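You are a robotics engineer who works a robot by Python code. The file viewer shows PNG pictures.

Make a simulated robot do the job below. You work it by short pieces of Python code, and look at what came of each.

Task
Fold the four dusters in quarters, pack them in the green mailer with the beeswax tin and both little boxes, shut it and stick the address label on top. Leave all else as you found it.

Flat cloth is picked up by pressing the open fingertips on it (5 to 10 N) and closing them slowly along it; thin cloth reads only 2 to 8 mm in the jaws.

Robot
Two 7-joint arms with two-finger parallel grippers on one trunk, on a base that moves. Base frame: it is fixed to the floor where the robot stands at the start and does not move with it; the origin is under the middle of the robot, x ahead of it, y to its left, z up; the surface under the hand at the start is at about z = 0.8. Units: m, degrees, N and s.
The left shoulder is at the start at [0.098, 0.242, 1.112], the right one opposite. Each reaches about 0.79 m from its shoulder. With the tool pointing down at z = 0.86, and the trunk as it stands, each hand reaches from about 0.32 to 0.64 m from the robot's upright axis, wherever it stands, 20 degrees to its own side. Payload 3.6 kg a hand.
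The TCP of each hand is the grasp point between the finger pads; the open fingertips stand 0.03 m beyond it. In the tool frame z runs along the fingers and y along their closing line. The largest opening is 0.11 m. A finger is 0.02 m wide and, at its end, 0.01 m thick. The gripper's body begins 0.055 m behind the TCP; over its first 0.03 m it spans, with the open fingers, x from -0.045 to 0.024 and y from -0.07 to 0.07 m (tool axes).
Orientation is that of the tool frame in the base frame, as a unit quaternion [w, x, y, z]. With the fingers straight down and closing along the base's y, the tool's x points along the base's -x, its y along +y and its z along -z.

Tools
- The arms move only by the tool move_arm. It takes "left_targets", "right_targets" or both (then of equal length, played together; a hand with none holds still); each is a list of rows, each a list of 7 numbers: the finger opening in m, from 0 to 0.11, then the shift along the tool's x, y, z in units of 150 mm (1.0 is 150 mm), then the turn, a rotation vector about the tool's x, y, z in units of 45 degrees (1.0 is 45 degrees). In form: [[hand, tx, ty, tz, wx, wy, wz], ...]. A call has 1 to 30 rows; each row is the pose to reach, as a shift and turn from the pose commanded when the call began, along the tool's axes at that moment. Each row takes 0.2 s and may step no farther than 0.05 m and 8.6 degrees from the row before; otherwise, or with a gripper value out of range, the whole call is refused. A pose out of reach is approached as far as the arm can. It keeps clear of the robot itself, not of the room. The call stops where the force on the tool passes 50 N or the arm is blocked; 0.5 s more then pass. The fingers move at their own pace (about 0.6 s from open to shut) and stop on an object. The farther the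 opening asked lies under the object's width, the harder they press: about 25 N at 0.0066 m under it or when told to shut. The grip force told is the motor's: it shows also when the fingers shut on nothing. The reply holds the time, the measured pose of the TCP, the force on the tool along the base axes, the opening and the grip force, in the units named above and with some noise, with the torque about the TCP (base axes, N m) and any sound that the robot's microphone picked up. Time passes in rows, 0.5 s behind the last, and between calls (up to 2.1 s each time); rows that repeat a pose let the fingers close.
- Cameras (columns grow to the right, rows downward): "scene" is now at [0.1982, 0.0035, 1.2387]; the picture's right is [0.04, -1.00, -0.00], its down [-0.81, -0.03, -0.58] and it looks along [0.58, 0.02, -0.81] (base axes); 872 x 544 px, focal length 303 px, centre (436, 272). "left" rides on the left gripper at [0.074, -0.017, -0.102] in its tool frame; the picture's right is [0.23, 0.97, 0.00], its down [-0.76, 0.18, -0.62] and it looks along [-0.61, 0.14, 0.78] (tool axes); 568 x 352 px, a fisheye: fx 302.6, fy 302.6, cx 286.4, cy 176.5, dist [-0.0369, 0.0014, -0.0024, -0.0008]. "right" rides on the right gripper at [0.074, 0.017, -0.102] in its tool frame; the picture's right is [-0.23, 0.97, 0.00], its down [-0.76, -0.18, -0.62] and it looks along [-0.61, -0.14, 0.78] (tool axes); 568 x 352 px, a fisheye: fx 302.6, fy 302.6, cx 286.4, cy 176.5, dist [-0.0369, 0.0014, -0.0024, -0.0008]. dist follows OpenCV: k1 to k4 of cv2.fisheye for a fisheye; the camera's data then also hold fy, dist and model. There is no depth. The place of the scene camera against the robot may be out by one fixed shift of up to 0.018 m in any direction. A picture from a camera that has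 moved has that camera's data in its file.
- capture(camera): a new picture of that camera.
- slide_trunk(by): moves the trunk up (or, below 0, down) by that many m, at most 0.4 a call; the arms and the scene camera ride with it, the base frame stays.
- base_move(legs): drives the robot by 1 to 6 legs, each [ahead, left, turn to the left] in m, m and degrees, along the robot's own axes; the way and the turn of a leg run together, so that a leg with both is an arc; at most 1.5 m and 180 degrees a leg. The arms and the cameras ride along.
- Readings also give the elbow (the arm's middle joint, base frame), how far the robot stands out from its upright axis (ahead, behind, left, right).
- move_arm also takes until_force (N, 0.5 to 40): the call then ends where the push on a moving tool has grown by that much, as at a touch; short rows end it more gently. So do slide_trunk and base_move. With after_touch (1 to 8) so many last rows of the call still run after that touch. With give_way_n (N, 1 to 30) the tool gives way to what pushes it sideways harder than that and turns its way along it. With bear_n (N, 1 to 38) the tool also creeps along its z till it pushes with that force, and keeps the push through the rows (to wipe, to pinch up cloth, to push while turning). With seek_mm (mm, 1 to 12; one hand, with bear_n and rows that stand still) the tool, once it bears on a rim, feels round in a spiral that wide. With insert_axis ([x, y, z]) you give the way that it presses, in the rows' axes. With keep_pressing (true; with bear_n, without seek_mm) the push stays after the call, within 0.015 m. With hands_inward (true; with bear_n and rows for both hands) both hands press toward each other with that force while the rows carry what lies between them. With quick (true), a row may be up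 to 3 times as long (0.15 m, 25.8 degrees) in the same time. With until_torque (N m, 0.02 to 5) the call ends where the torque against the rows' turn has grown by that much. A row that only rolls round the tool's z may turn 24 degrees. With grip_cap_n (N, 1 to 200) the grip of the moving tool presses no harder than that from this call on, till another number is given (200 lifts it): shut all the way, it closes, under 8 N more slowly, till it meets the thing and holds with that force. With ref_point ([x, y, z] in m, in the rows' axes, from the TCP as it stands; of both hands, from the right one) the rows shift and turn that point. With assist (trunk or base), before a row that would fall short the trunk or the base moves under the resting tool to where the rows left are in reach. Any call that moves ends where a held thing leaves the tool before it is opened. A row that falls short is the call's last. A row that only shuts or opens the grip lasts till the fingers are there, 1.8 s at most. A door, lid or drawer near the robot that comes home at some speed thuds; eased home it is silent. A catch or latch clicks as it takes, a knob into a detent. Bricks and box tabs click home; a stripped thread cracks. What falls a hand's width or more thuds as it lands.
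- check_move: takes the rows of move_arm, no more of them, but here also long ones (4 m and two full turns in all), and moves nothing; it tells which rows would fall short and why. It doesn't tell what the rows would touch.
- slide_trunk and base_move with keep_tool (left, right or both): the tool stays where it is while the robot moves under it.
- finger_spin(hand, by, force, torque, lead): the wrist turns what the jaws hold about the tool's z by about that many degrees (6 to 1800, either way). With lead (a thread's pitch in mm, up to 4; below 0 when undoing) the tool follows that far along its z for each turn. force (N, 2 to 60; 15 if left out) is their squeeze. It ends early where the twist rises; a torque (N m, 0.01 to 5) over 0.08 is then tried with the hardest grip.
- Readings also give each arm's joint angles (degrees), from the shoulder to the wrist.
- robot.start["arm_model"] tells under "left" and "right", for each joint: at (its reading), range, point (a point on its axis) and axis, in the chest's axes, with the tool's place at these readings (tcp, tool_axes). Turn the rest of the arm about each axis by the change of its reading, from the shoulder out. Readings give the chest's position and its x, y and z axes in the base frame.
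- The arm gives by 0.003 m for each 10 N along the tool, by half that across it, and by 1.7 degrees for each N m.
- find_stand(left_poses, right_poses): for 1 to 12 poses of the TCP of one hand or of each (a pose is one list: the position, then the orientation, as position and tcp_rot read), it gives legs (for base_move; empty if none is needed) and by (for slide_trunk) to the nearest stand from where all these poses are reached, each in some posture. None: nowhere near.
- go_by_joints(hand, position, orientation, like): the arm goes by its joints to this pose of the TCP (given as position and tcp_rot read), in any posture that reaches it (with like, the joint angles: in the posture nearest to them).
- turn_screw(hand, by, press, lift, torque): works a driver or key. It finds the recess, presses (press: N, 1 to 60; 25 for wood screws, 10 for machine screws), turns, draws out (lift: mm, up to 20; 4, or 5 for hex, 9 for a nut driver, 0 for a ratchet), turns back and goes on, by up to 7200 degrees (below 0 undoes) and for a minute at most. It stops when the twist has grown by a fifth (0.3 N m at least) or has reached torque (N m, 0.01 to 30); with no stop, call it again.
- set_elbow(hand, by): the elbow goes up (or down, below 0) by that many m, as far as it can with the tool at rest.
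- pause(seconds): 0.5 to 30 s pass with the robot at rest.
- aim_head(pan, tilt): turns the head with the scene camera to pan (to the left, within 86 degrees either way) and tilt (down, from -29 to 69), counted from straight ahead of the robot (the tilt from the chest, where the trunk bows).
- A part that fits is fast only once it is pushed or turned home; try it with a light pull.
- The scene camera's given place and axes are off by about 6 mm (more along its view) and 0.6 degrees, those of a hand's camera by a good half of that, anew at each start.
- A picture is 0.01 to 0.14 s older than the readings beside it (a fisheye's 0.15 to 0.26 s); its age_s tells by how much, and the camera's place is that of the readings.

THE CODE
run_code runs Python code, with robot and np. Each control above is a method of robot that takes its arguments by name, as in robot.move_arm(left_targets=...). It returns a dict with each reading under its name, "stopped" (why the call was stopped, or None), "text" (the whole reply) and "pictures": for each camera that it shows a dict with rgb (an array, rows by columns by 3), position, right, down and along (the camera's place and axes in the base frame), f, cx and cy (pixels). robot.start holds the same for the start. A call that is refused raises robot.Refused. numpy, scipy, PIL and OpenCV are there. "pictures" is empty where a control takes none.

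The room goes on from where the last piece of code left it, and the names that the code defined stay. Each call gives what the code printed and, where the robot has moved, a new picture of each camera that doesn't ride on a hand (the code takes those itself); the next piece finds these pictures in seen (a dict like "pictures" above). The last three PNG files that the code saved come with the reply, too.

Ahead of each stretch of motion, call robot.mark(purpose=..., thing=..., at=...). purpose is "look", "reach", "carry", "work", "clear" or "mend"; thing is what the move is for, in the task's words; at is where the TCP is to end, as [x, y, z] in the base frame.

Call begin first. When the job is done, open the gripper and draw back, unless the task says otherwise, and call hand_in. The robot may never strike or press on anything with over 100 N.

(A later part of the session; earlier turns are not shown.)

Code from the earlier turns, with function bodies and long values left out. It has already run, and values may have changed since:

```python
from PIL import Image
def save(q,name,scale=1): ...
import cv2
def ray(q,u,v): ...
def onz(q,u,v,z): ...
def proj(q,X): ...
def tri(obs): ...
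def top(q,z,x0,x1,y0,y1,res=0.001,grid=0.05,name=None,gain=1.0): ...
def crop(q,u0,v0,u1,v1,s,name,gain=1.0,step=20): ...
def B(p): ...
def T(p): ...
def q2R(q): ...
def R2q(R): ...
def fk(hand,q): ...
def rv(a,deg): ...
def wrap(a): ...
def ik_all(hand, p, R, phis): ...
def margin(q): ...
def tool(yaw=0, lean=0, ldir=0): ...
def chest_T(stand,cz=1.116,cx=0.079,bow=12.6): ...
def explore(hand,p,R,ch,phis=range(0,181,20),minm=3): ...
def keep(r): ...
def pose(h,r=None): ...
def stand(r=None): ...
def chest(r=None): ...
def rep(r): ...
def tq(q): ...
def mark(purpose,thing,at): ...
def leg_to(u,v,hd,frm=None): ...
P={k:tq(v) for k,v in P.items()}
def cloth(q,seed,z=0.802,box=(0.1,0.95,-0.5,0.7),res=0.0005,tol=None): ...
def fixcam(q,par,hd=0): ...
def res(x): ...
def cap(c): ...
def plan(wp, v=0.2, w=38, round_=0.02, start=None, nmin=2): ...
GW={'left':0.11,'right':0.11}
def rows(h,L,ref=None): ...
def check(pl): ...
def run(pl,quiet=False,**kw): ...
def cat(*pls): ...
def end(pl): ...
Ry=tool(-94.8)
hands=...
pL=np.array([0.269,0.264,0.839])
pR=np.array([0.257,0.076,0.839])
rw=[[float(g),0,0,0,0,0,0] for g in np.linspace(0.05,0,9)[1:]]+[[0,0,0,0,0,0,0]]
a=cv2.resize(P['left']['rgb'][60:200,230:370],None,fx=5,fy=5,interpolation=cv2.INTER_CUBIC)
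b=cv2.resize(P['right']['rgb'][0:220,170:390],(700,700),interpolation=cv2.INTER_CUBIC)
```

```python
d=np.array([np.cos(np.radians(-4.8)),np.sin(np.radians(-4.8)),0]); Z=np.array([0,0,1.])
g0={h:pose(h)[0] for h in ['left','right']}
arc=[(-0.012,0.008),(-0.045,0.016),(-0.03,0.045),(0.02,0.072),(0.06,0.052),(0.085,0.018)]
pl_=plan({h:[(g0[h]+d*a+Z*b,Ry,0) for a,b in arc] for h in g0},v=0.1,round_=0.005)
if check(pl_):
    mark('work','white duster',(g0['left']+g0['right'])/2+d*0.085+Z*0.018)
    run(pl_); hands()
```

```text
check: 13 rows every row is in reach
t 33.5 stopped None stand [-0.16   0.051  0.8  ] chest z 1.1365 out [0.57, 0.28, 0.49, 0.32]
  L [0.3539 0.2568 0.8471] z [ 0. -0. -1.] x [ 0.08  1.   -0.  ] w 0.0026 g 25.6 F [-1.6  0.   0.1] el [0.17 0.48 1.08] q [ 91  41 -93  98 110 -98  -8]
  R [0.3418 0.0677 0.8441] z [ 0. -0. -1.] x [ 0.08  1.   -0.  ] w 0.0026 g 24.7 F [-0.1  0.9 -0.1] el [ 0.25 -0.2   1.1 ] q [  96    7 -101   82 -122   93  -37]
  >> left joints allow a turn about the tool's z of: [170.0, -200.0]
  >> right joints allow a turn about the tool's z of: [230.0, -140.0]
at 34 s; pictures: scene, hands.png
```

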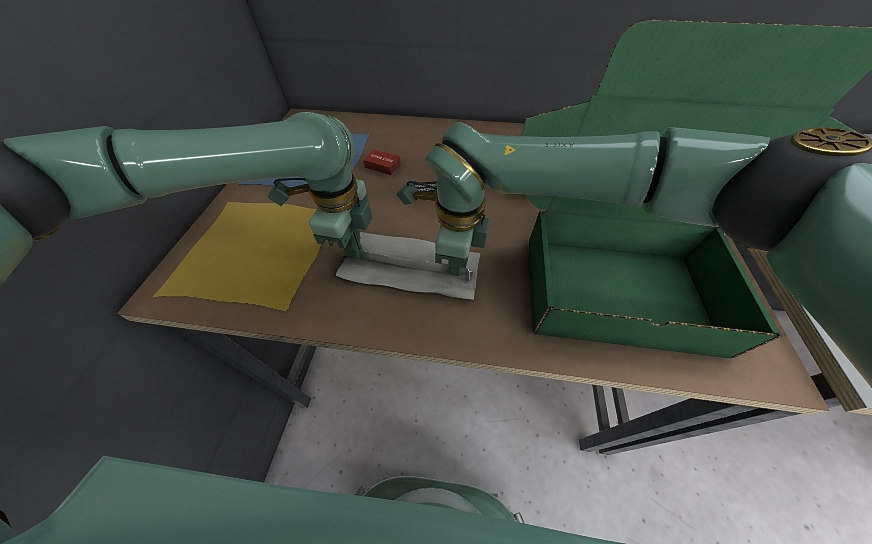

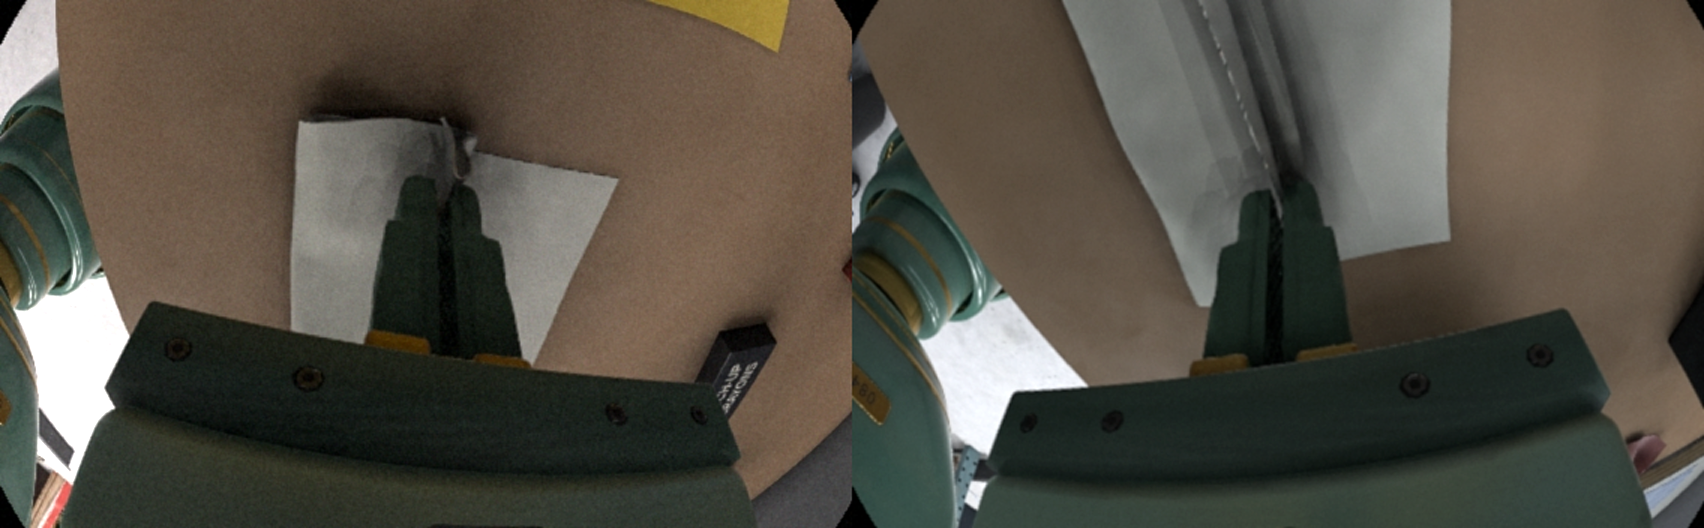

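```python
P['s']=cap('scene')
def zoom2(bl,br,s=4,g=1.5,name='a'):
    a=P['left']['rgb'][bl[1]:bl[3],bl[0]:bl[2]]; b=P['right']['rgb'][br[1]:br[3],br[0]:br[2]]
    im=cv2.resize(np.concatenate([a,b],1),None,fx=s,fy=s,interpolation=cv2.INTER_CUBIC)
    Image.fromarray(np.clip(im*g,0,255).astype(np.uint8)).save(name+'.png')
zoom2((220,40,380,190),(200,20,360,170),5,1.7)
crop(P['s'],320,215,500,315,7,'b',1.4,step=20)
print(onz(P['left'],619/1.5,179/1.5,0.803),onz(P['right'],(1450-852)/1.5,240/1.5,0.80),onz(P['left'],299/1.5,121/1.5,0.808),onz(P['right'],(1200-852)/1.5,305/1.5,0.805))
```

```text
[0.4224 0.2706 0.803 ] [0.4008 0.0252 0.8   ] [0.3045 0.2768 0.808 ] [0.292  0.0283 0.805 ]
at 34 s; pictures: a.png, b.png
```

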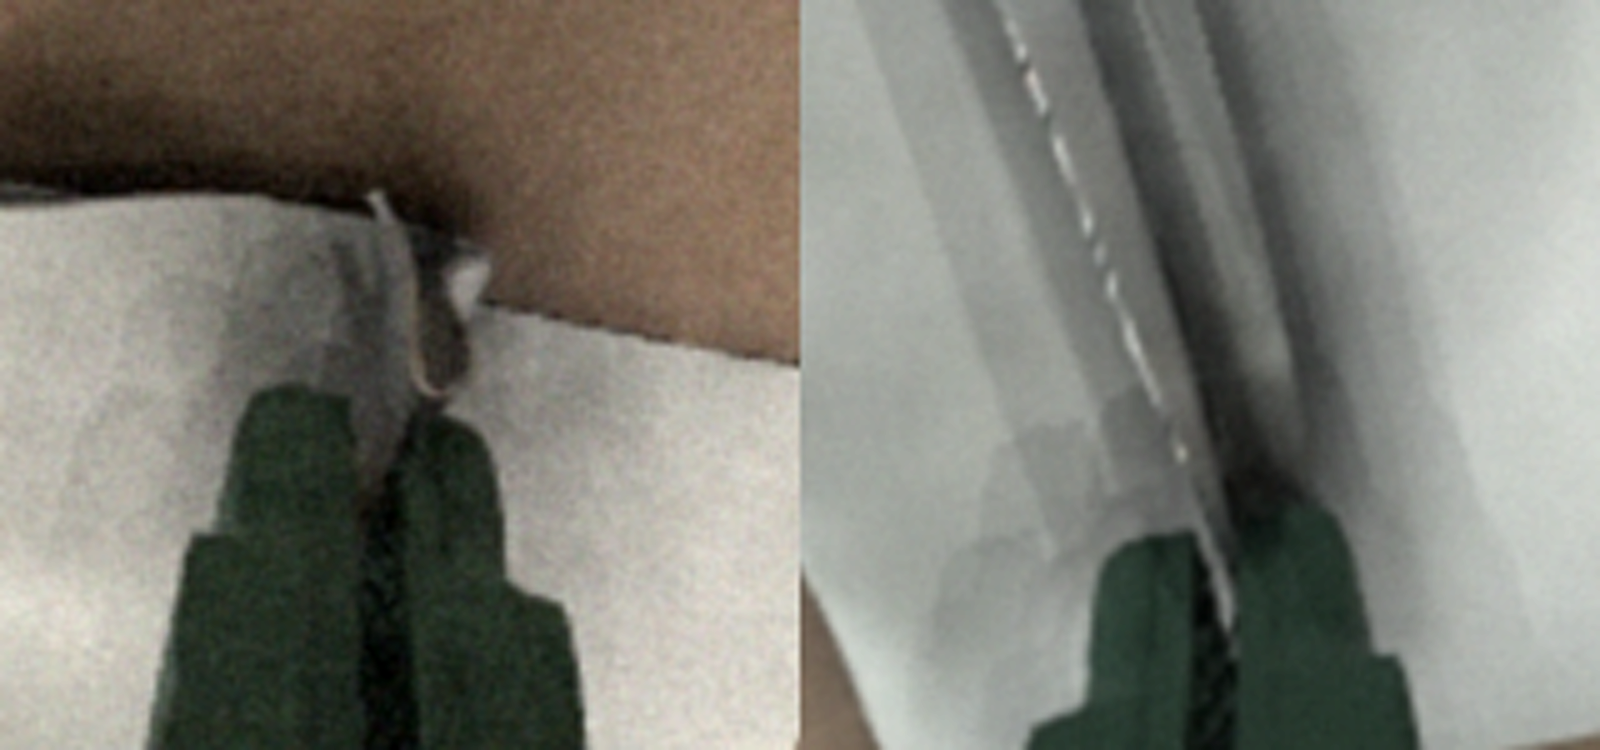

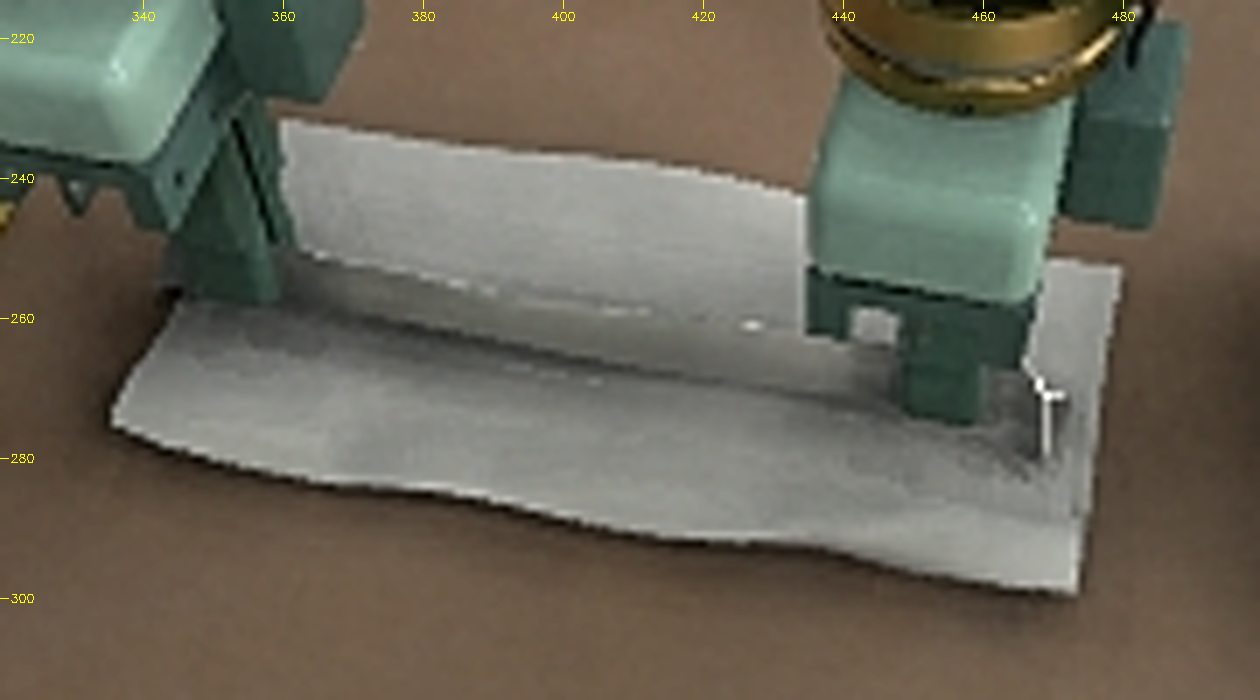

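```python
ZT={'left':0.832,'right':0.8282}
def at(h,a,b): return np.array([*(g0[h]+d*a)[:2],ZT[h]+b])
pl_=plan({h:[(at(h,0.095,0.0055),Ry,0)] for h in g0},v=0.06)
pl_=cat(pl_,{h:[(at(h,0.095+g/2,0.0055),Ry,g) for g in (0.012,0.024,0.036)] for h in g0})
mark('work','white duster',(at('left',0.113,0.005)+at('right',0.113,0.005))/2)
run(pl_); hands(); P['s']=cap('scene')
zoom2((190,40,400,190),(170,40,380,190),4,1.7)
crop(P['s'],320,205,500,315,7,'b',1.4,step=20)
```

```text
t 35.1 stopped None stand [-0.16   0.051  0.8  ] chest z 1.1364 out [0.6, 0.28, 0.48, 0.31]
  L [0.3814 0.2547 0.8375] z [-0.  0. -1.] x [0.08 1.   0.  ] w 0.0356 g 0.0 F [-1.6  0.8 -0.1] el [0.19 0.46 1.08] q [ 90  37 -92  89 110 -98 -13]
  R [0.3692 0.0677 0.8336] z [-0.   -0.01 -1.  ] x [ 0.09  1.   -0.01] w 0.0356 g 0.0 F [0.2 0.1 0.4] el [ 0.24 -0.18  1.09] q [  95    5 -101   73 -120   92  -43]
  >> left joints allow a turn about the tool's z of: [160.0, -200.0]
  >> right joints allow a turn about the tool's z of: [230.0, -130.0]
at 35 s; pictures: scene, hands.png, a.png, b.png
```

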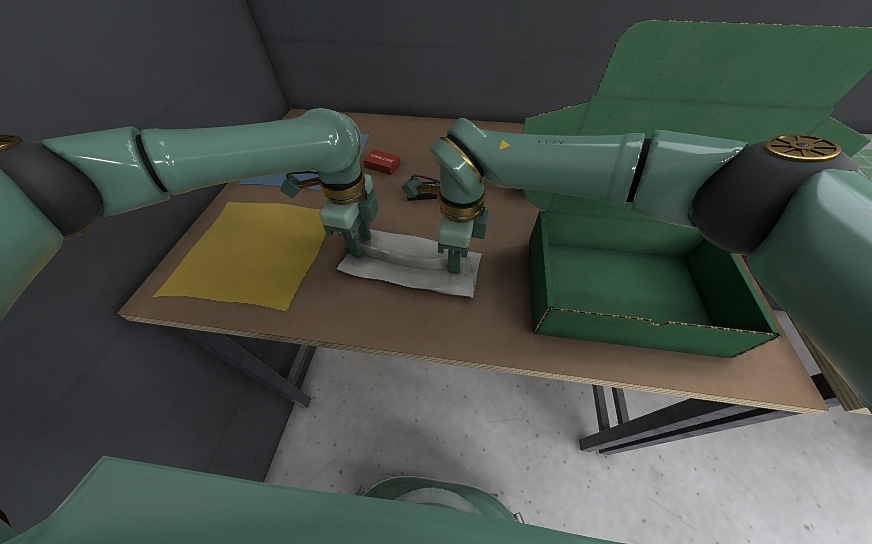

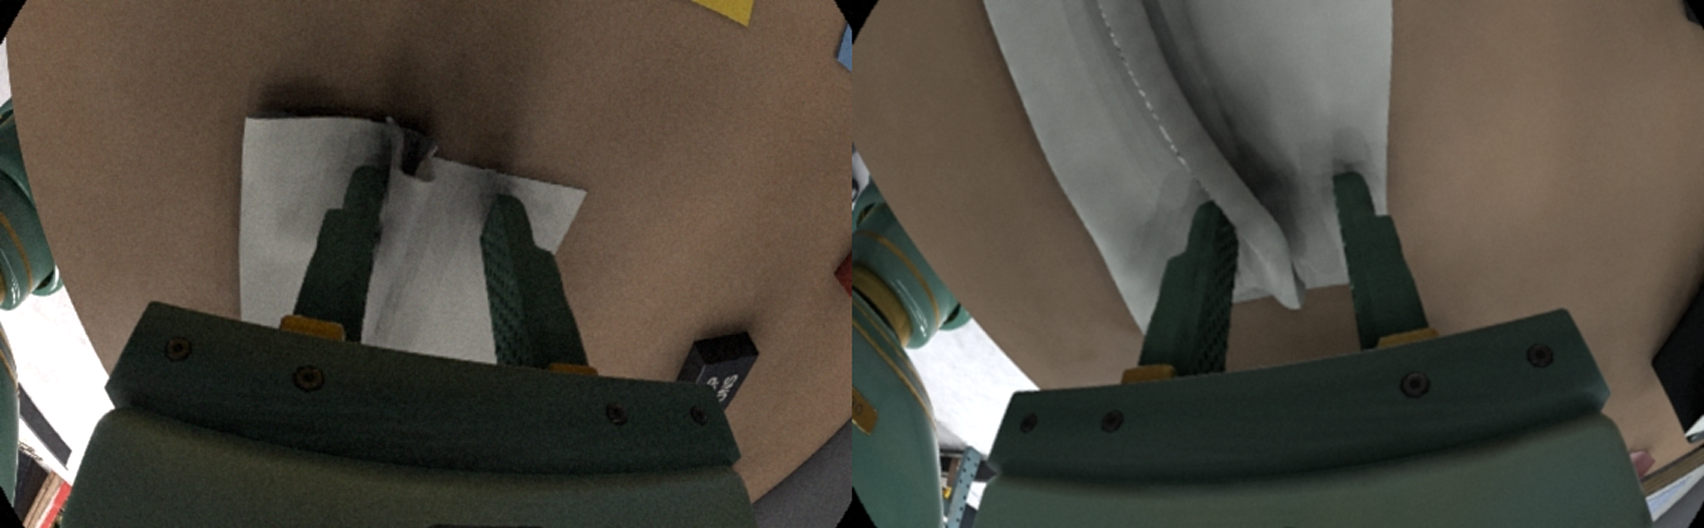

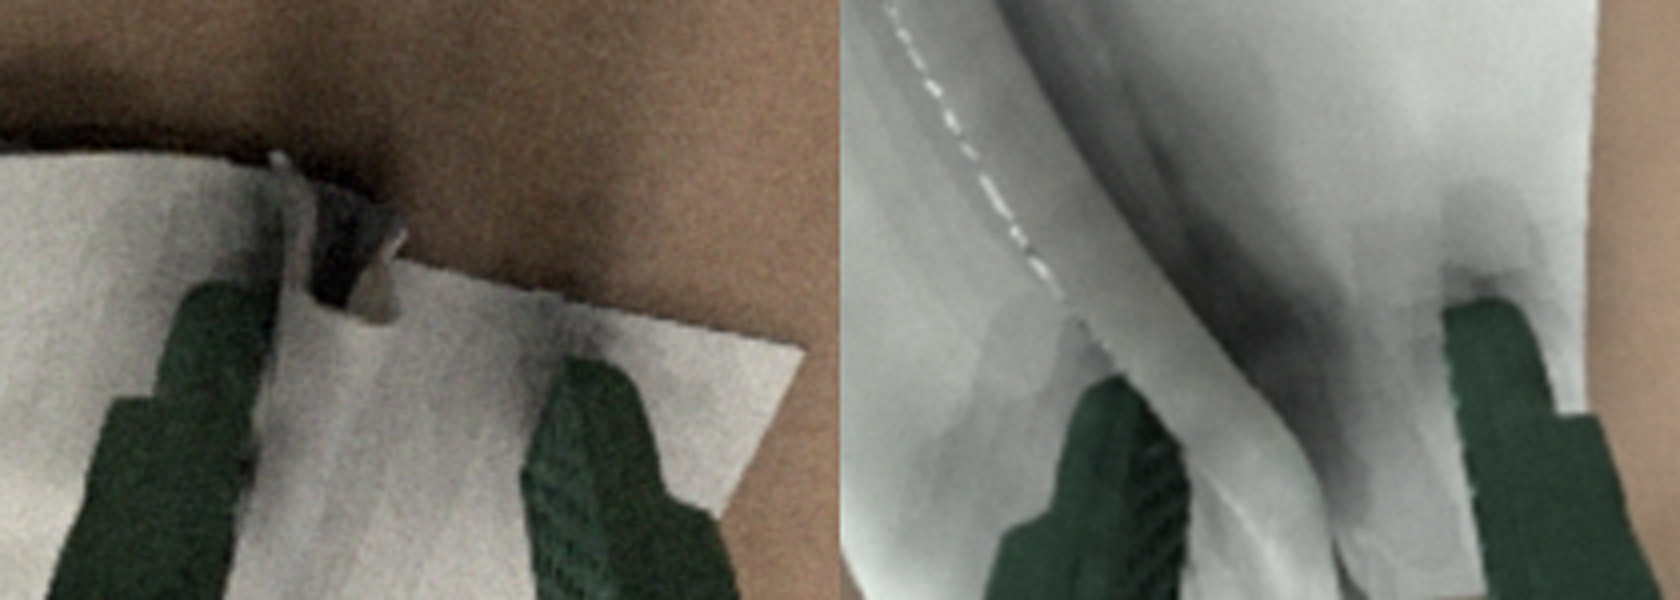

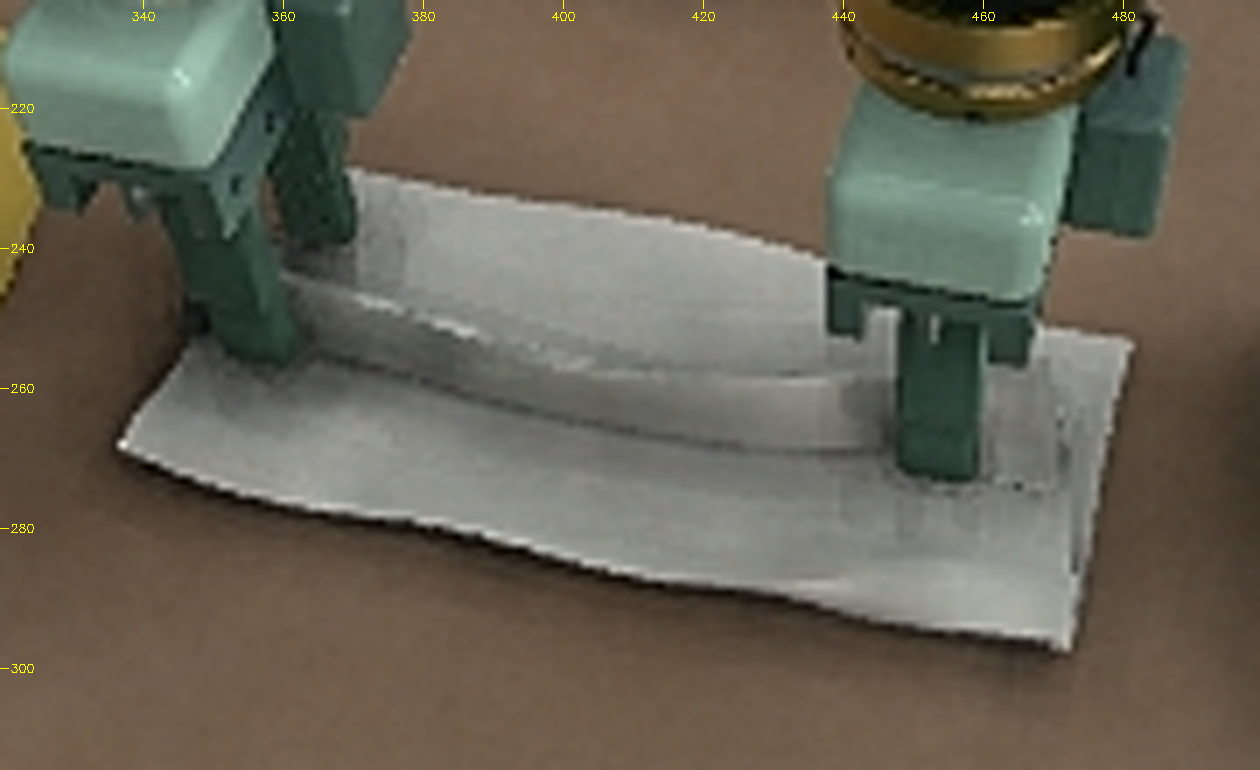

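```python
pl_=plan({h:[(at(h,0.114,0.003),Ry,0.036),(at(h,0.143,0.003),Ry,0.036)] for h in g0},v=0.05,round_=0.001)
mark('work','white duster',(at('left',0.143,0.003)+at('right',0.143,0.003))/2)
run(pl_); hands(); P['s']=cap('scene')
crop(P['s'],320,205,500,315,7,'b',1.4,step=20)
```

```text
t 36.8 stopped None stand [-0.16   0.051  0.8  ] chest z 1.1365 out [0.63, 0.28, 0.45, 0.3]
  L [0.4121 0.2519 0.8357] z [ 0.  0. -1.] x [0.08 1.   0.  ] w 0.0356 g 0.0 F [-1.7  1.  -0.3] el [0.2  0.44 1.07] q [ 89  33 -91  80 110 -98 -17]
  R [0.3996 0.0634 0.831 ] z [ 0.    0.01 -1.  ] x [0.08 1.   0.01] w 0.0356 g 0.1 F [ 0.7 -0.2  0.1] el [ 0.24 -0.17  1.09] q [  94    3 -101   64 -118   91  -50]
  >> left joints allow a turn about the tool's z of: [160.0, -210.0]
  >> right joints allow a turn about the tool's z of: [240.0, -120.0]
at 37 s; pictures: scene, hands.png, b.png
```

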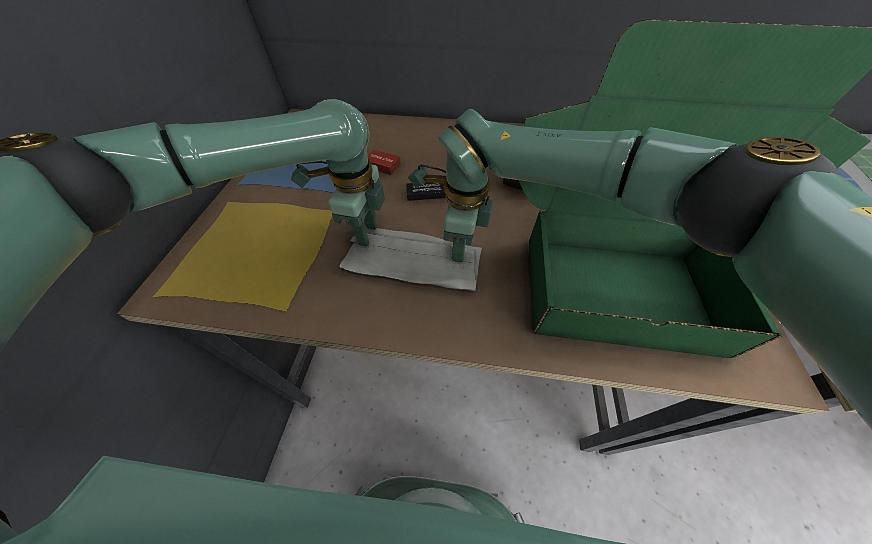

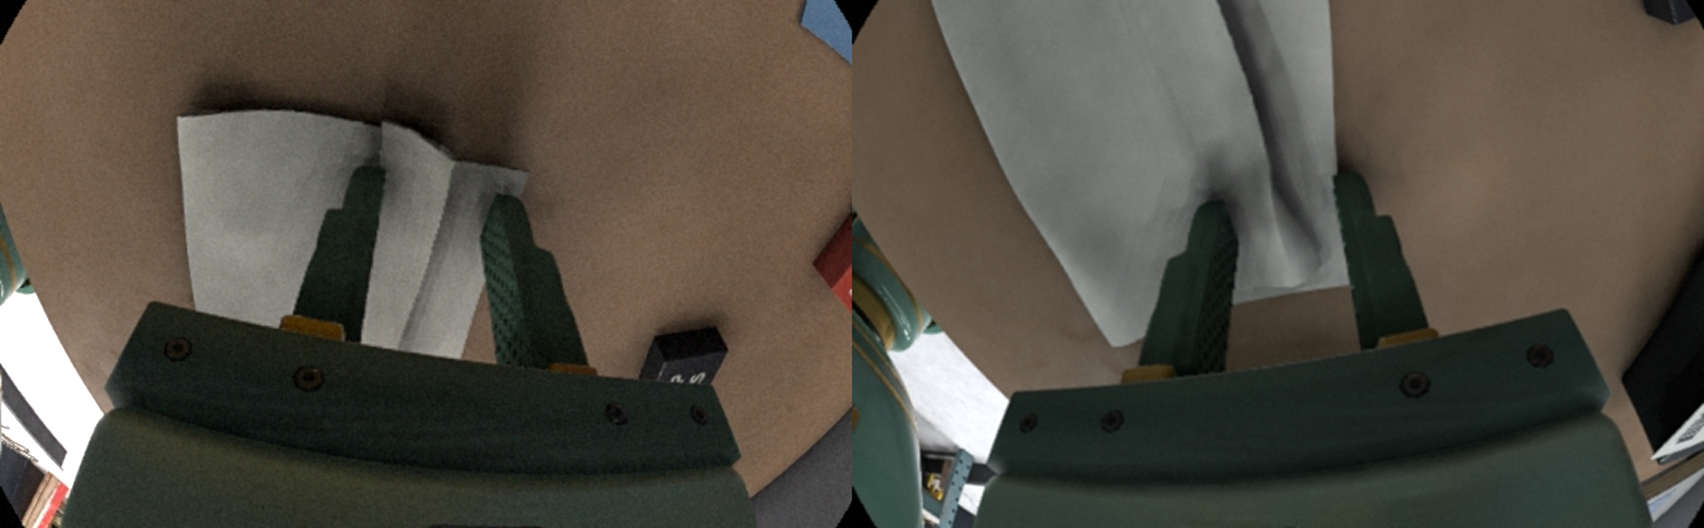

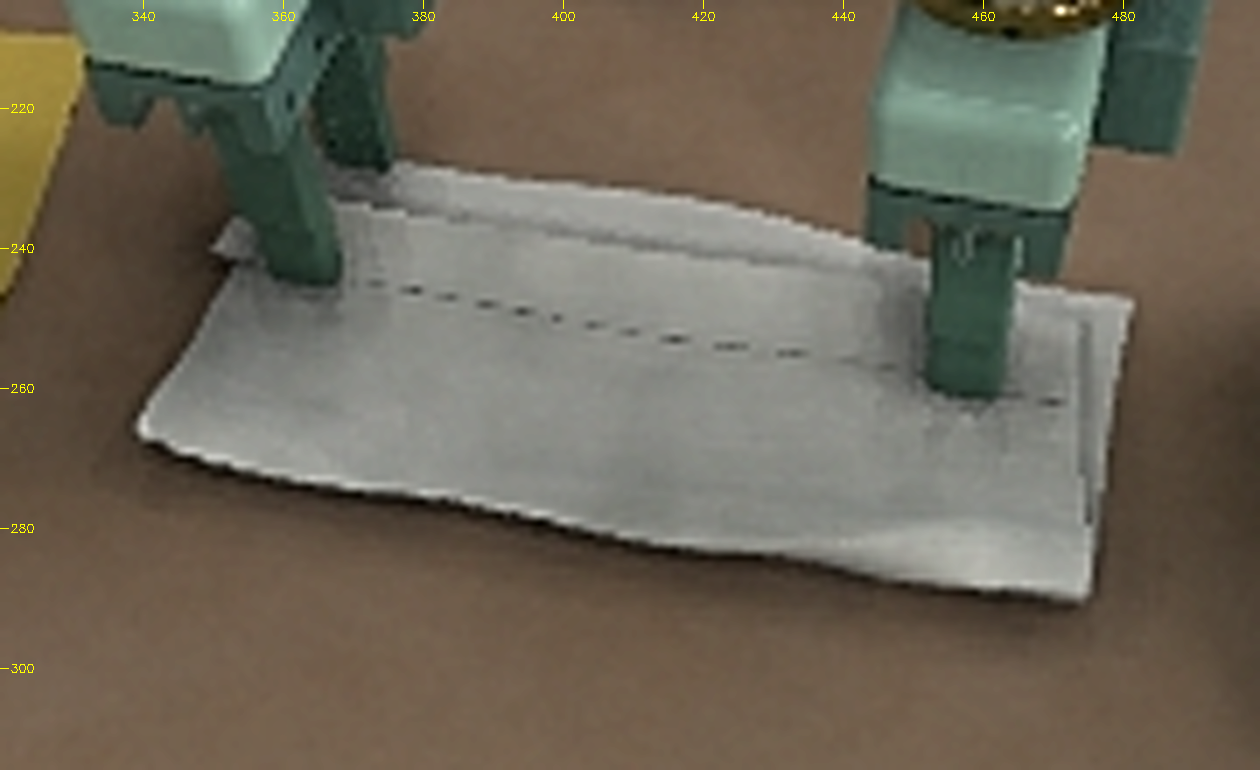

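```python
a=top(P['left'],0.806,0.28,0.47,0.17,0.33,res=0.0003,grid=0.02,gain=1.4); b=top(P['right'],0.802,0.28,0.47,0.0,0.16,res=0.0003,grid=0.02,gain=1.3)
Image.fromarray(np.concatenate([a,b],1)).save('a.png')
zoom2((200,50,380,190),(190,70,370,210),4.5,1.7,'b')
```

```text
at 37 s; pictures: a.png, b.png
```

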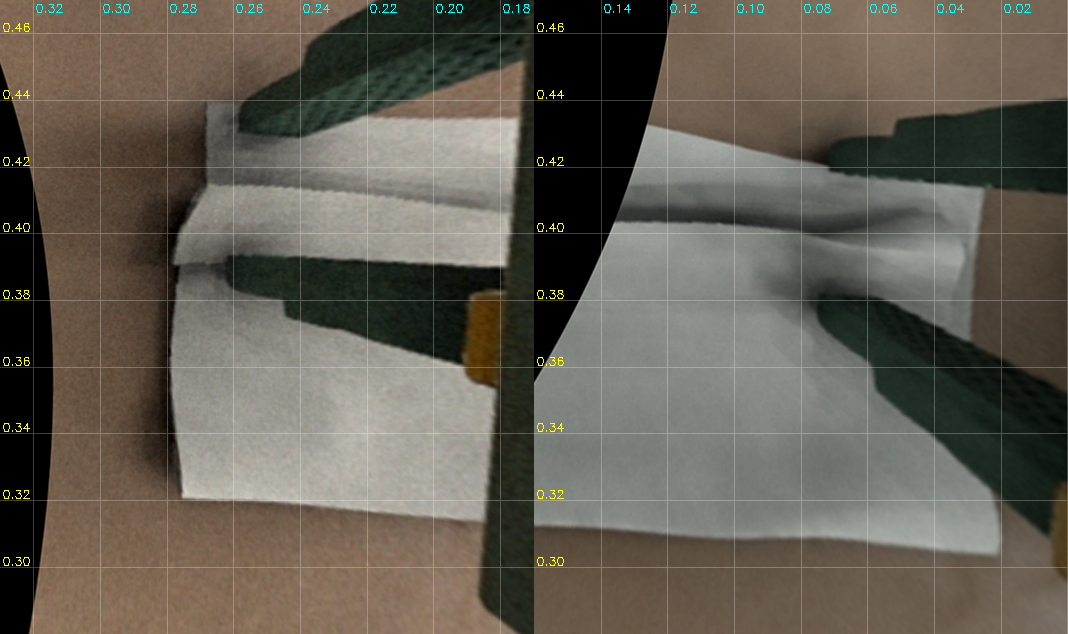

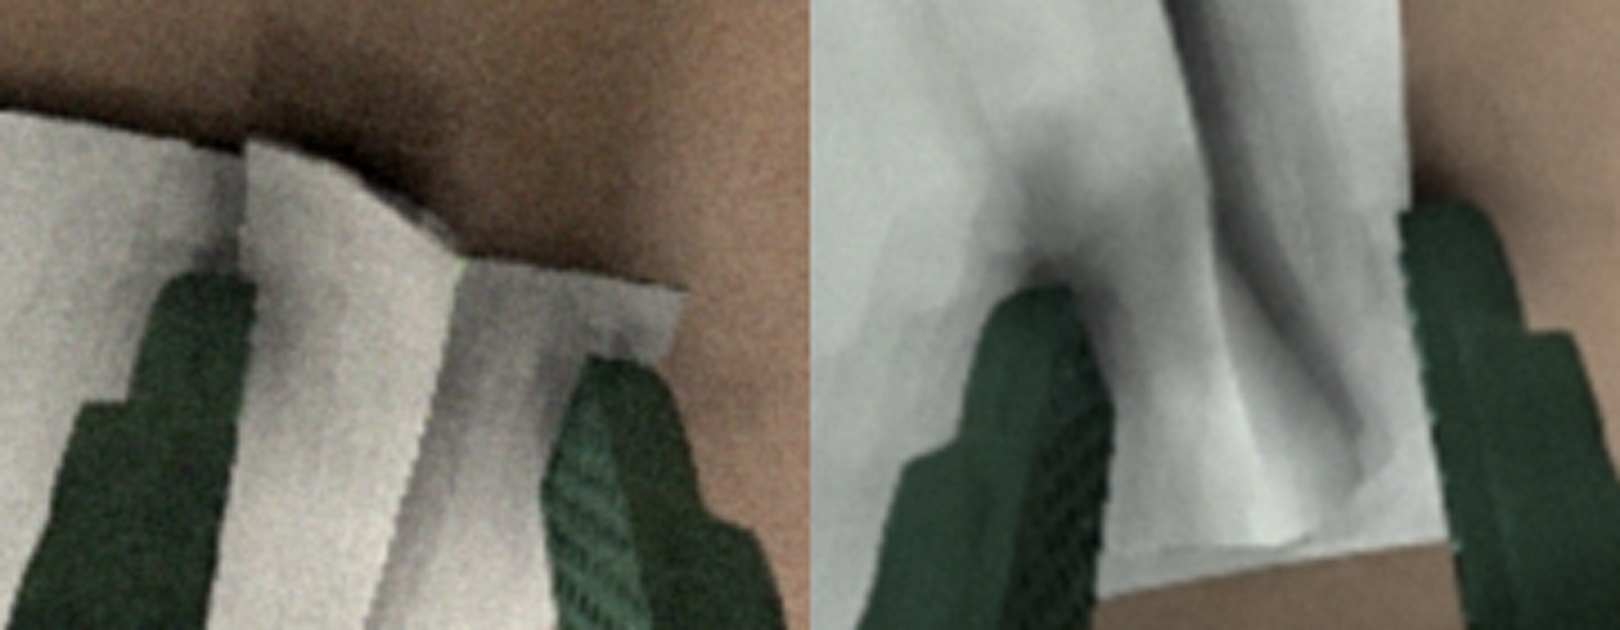

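```python
def tipw(h,a,b,lean,g=0.036,yaw=-94.8):
    R=tool(yaw,lean,yaw+90); F=at(h,a,b)-Z*0.03
    sy=1 if R[:,1]@d<0 else -1
    return (F-R@np.array([0,sy*g/2,0.03]),R,g)
L=[tipw('left',0.125,0.003,0)]*3; Rr_=[tipw('right',0.123,0.007,0),tipw('right',0.114,0.006,0),tipw('right',0.115,0.002,0)]
p1={'left':L,'right':Rr_}
seq=[(0.126,0.002,0),(0.133,0.003,3),(0.141,0.010,9),(0.149,0.017,14),(0.160,0.021,16),(0.174,0.021,18)]
p2={'left':[tipw('left',a,b,l) for a,b,l in seq],'right':[tipw('right',a-0.003,b,l) for a,b,l in seq]}
mark('work','white duster',(p2['left'][-1][0]+p2['right'][-1][0])/2)
run(cat(p1,p2)); hands(); P['s']=cap('scene')
crop(P['s'],320,205,500,315,7,'b',1.4,step=20)
```

```text
t 39.1 stopped None stand [-0.16   0.051  0.8  ] chest z 1.1376 out [0.65, 0.28, 0.47, 0.31]
  L [0.4503 0.2481 0.8567] z [ 0.3  -0.02 -0.95] x [0.08 1.   0.  ] w 0.0356 g 0.0 F [-1.8  0.4 -0.3] el [0.19 0.45 1.07] q [ 88  36 -87  86  91 -86 -17]
  R [0.4359 0.0598 0.8528] z [ 0.31 -0.02 -0.95] x [0.08 1.   0.  ] w 0.0356 g 0.0 F [ 0.6 -0.2  0.1] el [ 0.24 -0.18  1.1 ] q [  97    5 -103   72 -133   85  -37]
  >> left joints allow a turn about the tool's z of: [150.0, -190.0]
  >> right joints allow a turn about the tool's z of: [220.0, -140.0]
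at 39 s; pictures: scene, hands.png, b.png
```

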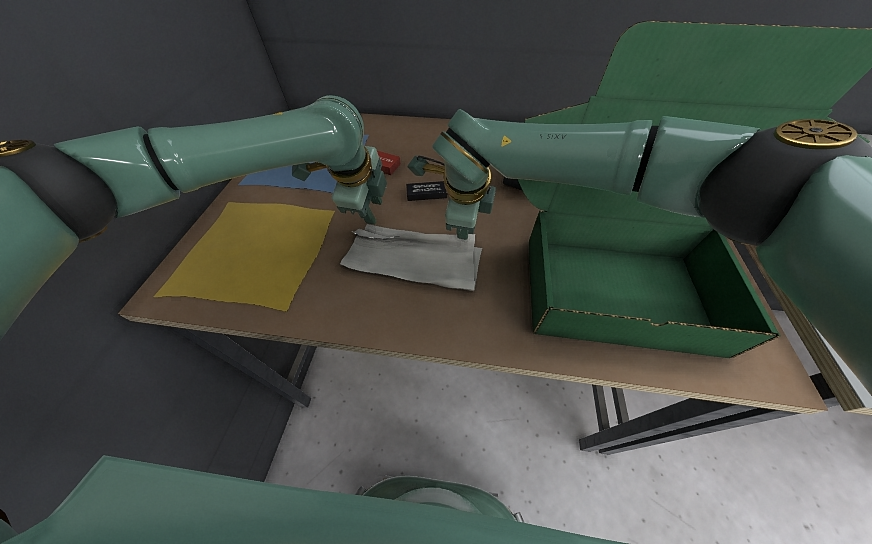

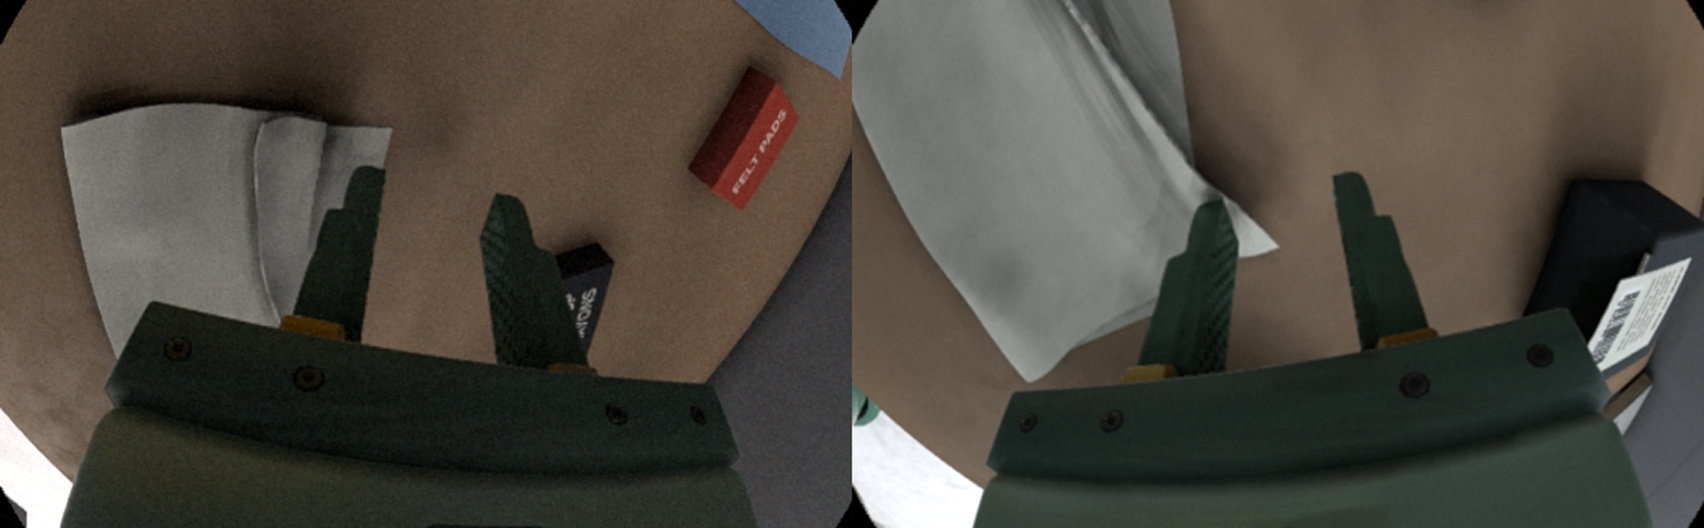

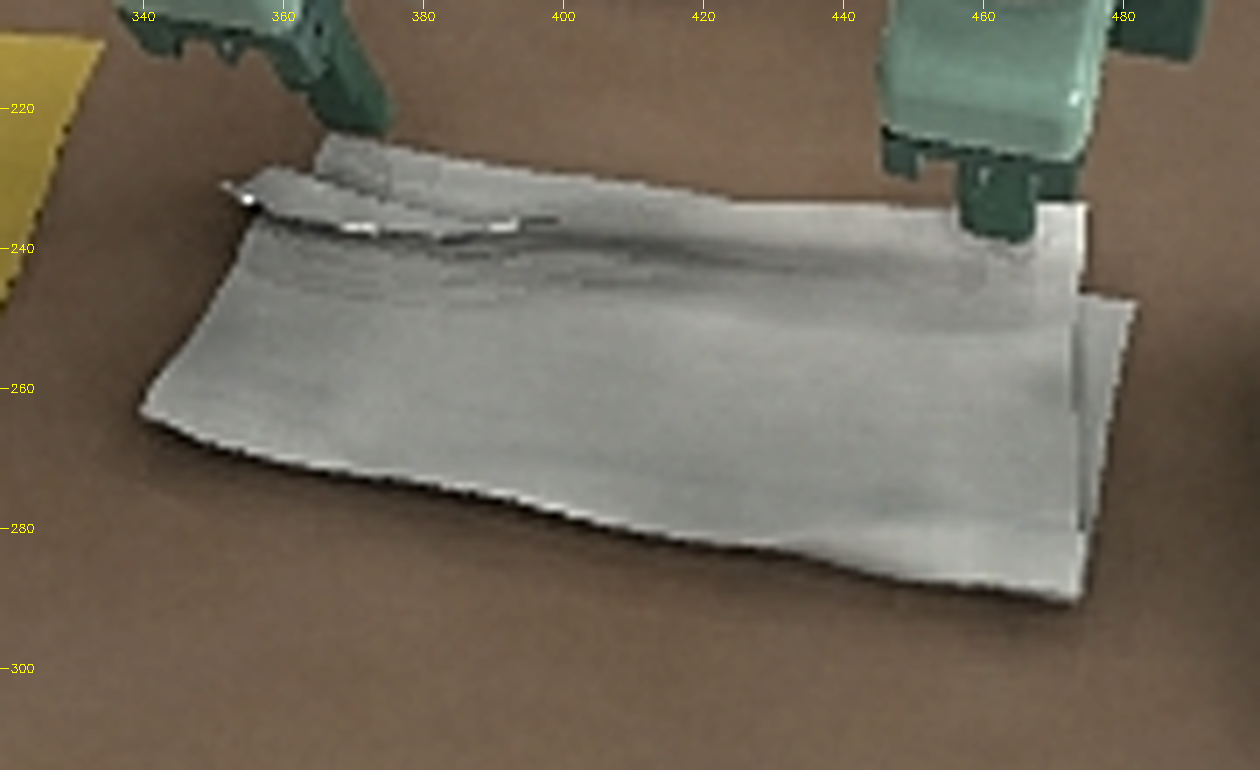

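```python
print('left hem corner',tri([(P['left'],262/1.5,122/1.5),(P['s'],351,231)]))
print('right top corner',tri([(P['right'],(1279-852)/1.5,246/1.5),(P['s'],474.5,233.5)]))
for z in (0.806,0.815,0.822): print(z,onz(P['left'],256/1.5,200/1.5,z),onz(P['s'],364,236,z))
print('far corner L',onz(P['left'],391/1.5,128/1.5,0.803),'crease',onz(P['left'],62/1.5,128/1.5,0.806),'hem fold',onz(P['left'],326/1.5,123/1.5,0.807))
print('far corner R',onz(P['s'],481.5,247.5,0.803))
zoom2((120,50,300,230),(150,40,330,220),4,1.7,'b')
```

```text
left hem corner (array([0.4026, 0.2774, 0.8263]), [0.0008, 0.0008])
right top corner (array([0.4401, 0.0376, 0.8123]), [0.0001, 0.0001])
0.806 [0.3992 0.2381 0.806 ] [0.4099 0.2581 0.806 ]
0.815 [0.3996 0.2438 0.815 ] [0.4021 0.254  0.815 ]
0.822 [0.4    0.2481 0.822 ] [0.396  0.2509 0.822 ]
far corner L [0.4476 0.2632 0.803 ] crease [0.3288 0.2755 0.806 ] hem fold [0.4239 0.2673 0.807 ]
far corner R [0.4131 0.0213 0.803 ]
at 39 s; pictures: b.png
```

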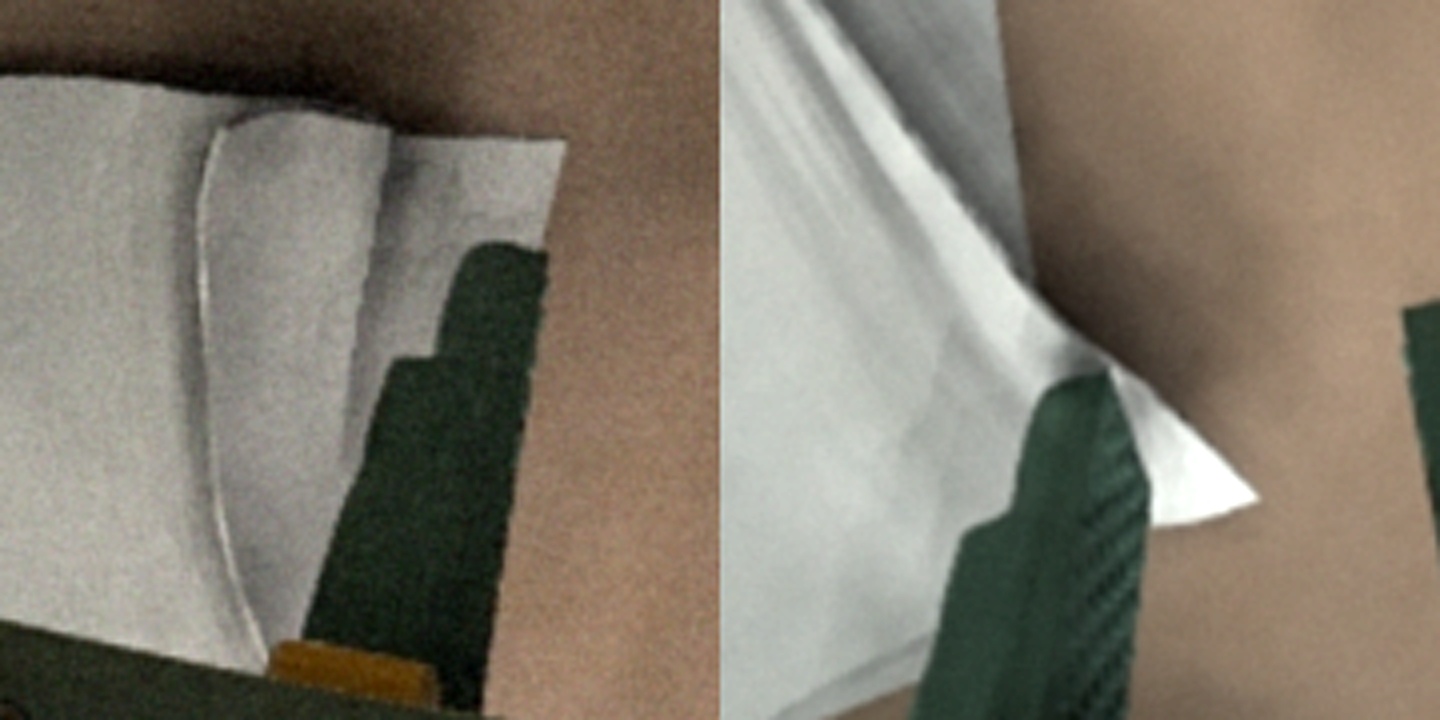

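```python
seq=[(0.165,0.033,18),(0.135,0.035,18),(0.115,0.025,18),(0.112,0.010,18),(0.130,0.009,18),(0.150,0.009,18),(0.170,0.009,18),(0.182,0.014,18),(0.185,0.035,18)]
pr,Rr=pose('right')
pl_={'left':[tipw('left',a,b,l) for a,b,l in seq],'right':[(pr+np.array([-0.03,0,0.05])*s,Rr,0.036) for s in np.minimum(1,np.arange(1,10)/6)]}
mark('mend','white duster',pl_['left'][-1][0])
run(pl_); hands(); P['s']=cap('scene')
crop(P['s'],320,205,500,315,7,'b',1.4,step=20)
```

```text
t 41.3 stopped None stand [-0.16   0.051  0.8  ] chest z 1.1368 out [0.66, 0.28, 0.47, 0.32]
  L [0.4607 0.2481 0.8713] z [ 0.31 -0.03 -0.95] x [ 0.08  1.   -0.  ] w 0.0356 g 0.0 F [-2.   0.6 -0.3] el [0.19 0.45 1.08] q [ 90  35 -87  85  93 -86 -18]
  R [0.4051 0.0603 0.9034] z [ 0.31 -0.02 -0.95] x [0.08 1.   0.  ] w 0.0356 g 0.1 F [ 0.7 -0.1  0. ] el [ 0.25 -0.2   1.14] q [ 103    8 -102   83 -132   91  -33]
  >> left joints allow a turn about the tool's z of: [150.0, -190.0]
  >> right joints allow a turn about the tool's z of: [220.0, -150.0]
at 41 s; pictures: scene, hands.png, b.png
```

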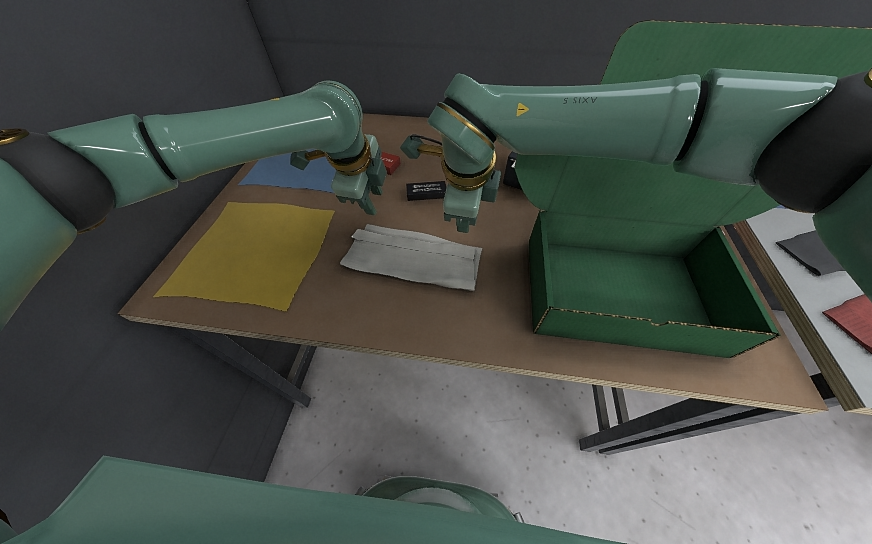

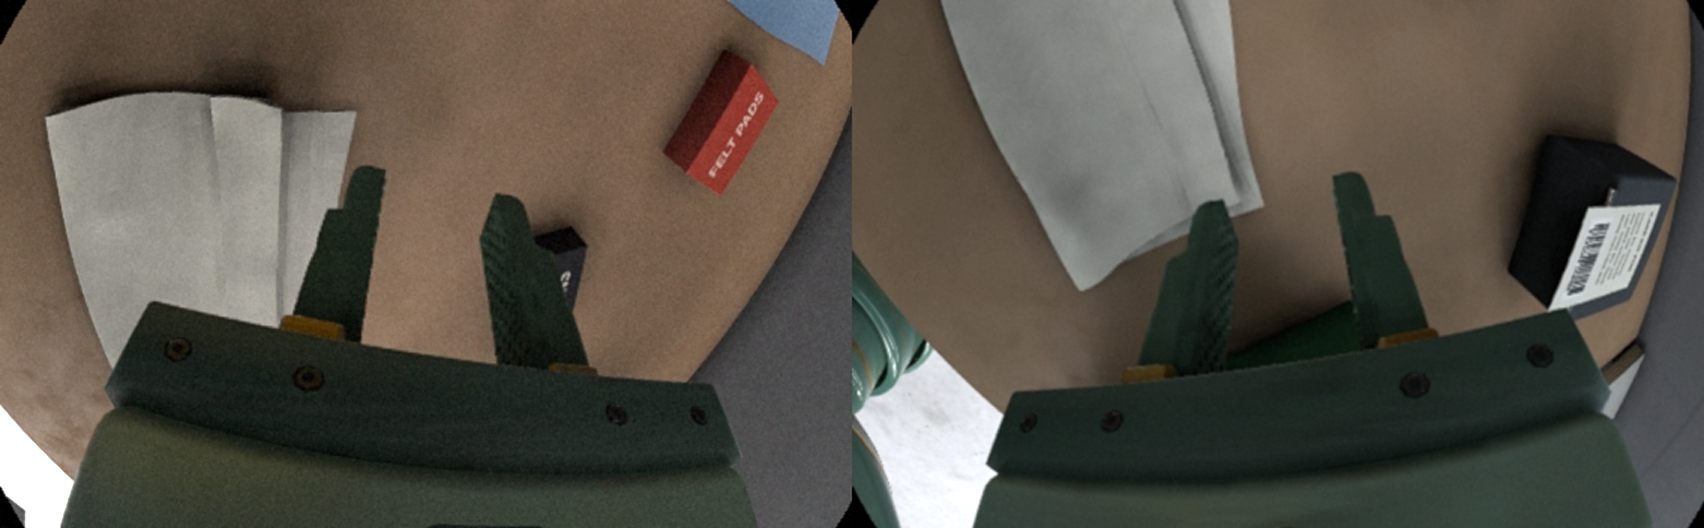

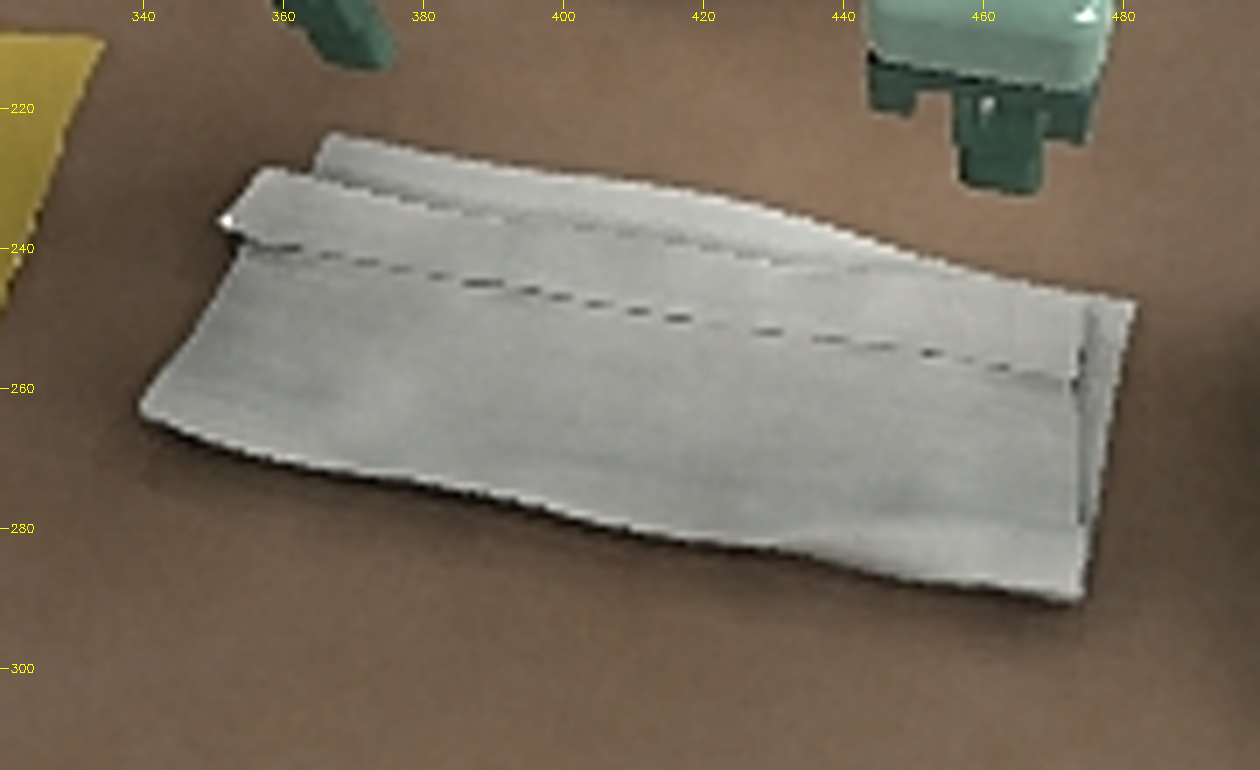

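```python
a=top(P['left'],0.806,0.28,0.47,0.17,0.33,res=0.0003,grid=0.02,gain=1.4); b=top(P['right'],0.802,0.28,0.47,0.0,0.16,res=0.0003,grid=0.02,gain=1.3)
Image.fromarray(np.concatenate([a,b],1)).save('a.png')
top(P['s'],0.805,0.26,0.48,-0.02,0.32,res=0.0003,grid=0.02,name='b',gain=1.3);
```

```text
at 41 s; pictures: a.png, b.png
```

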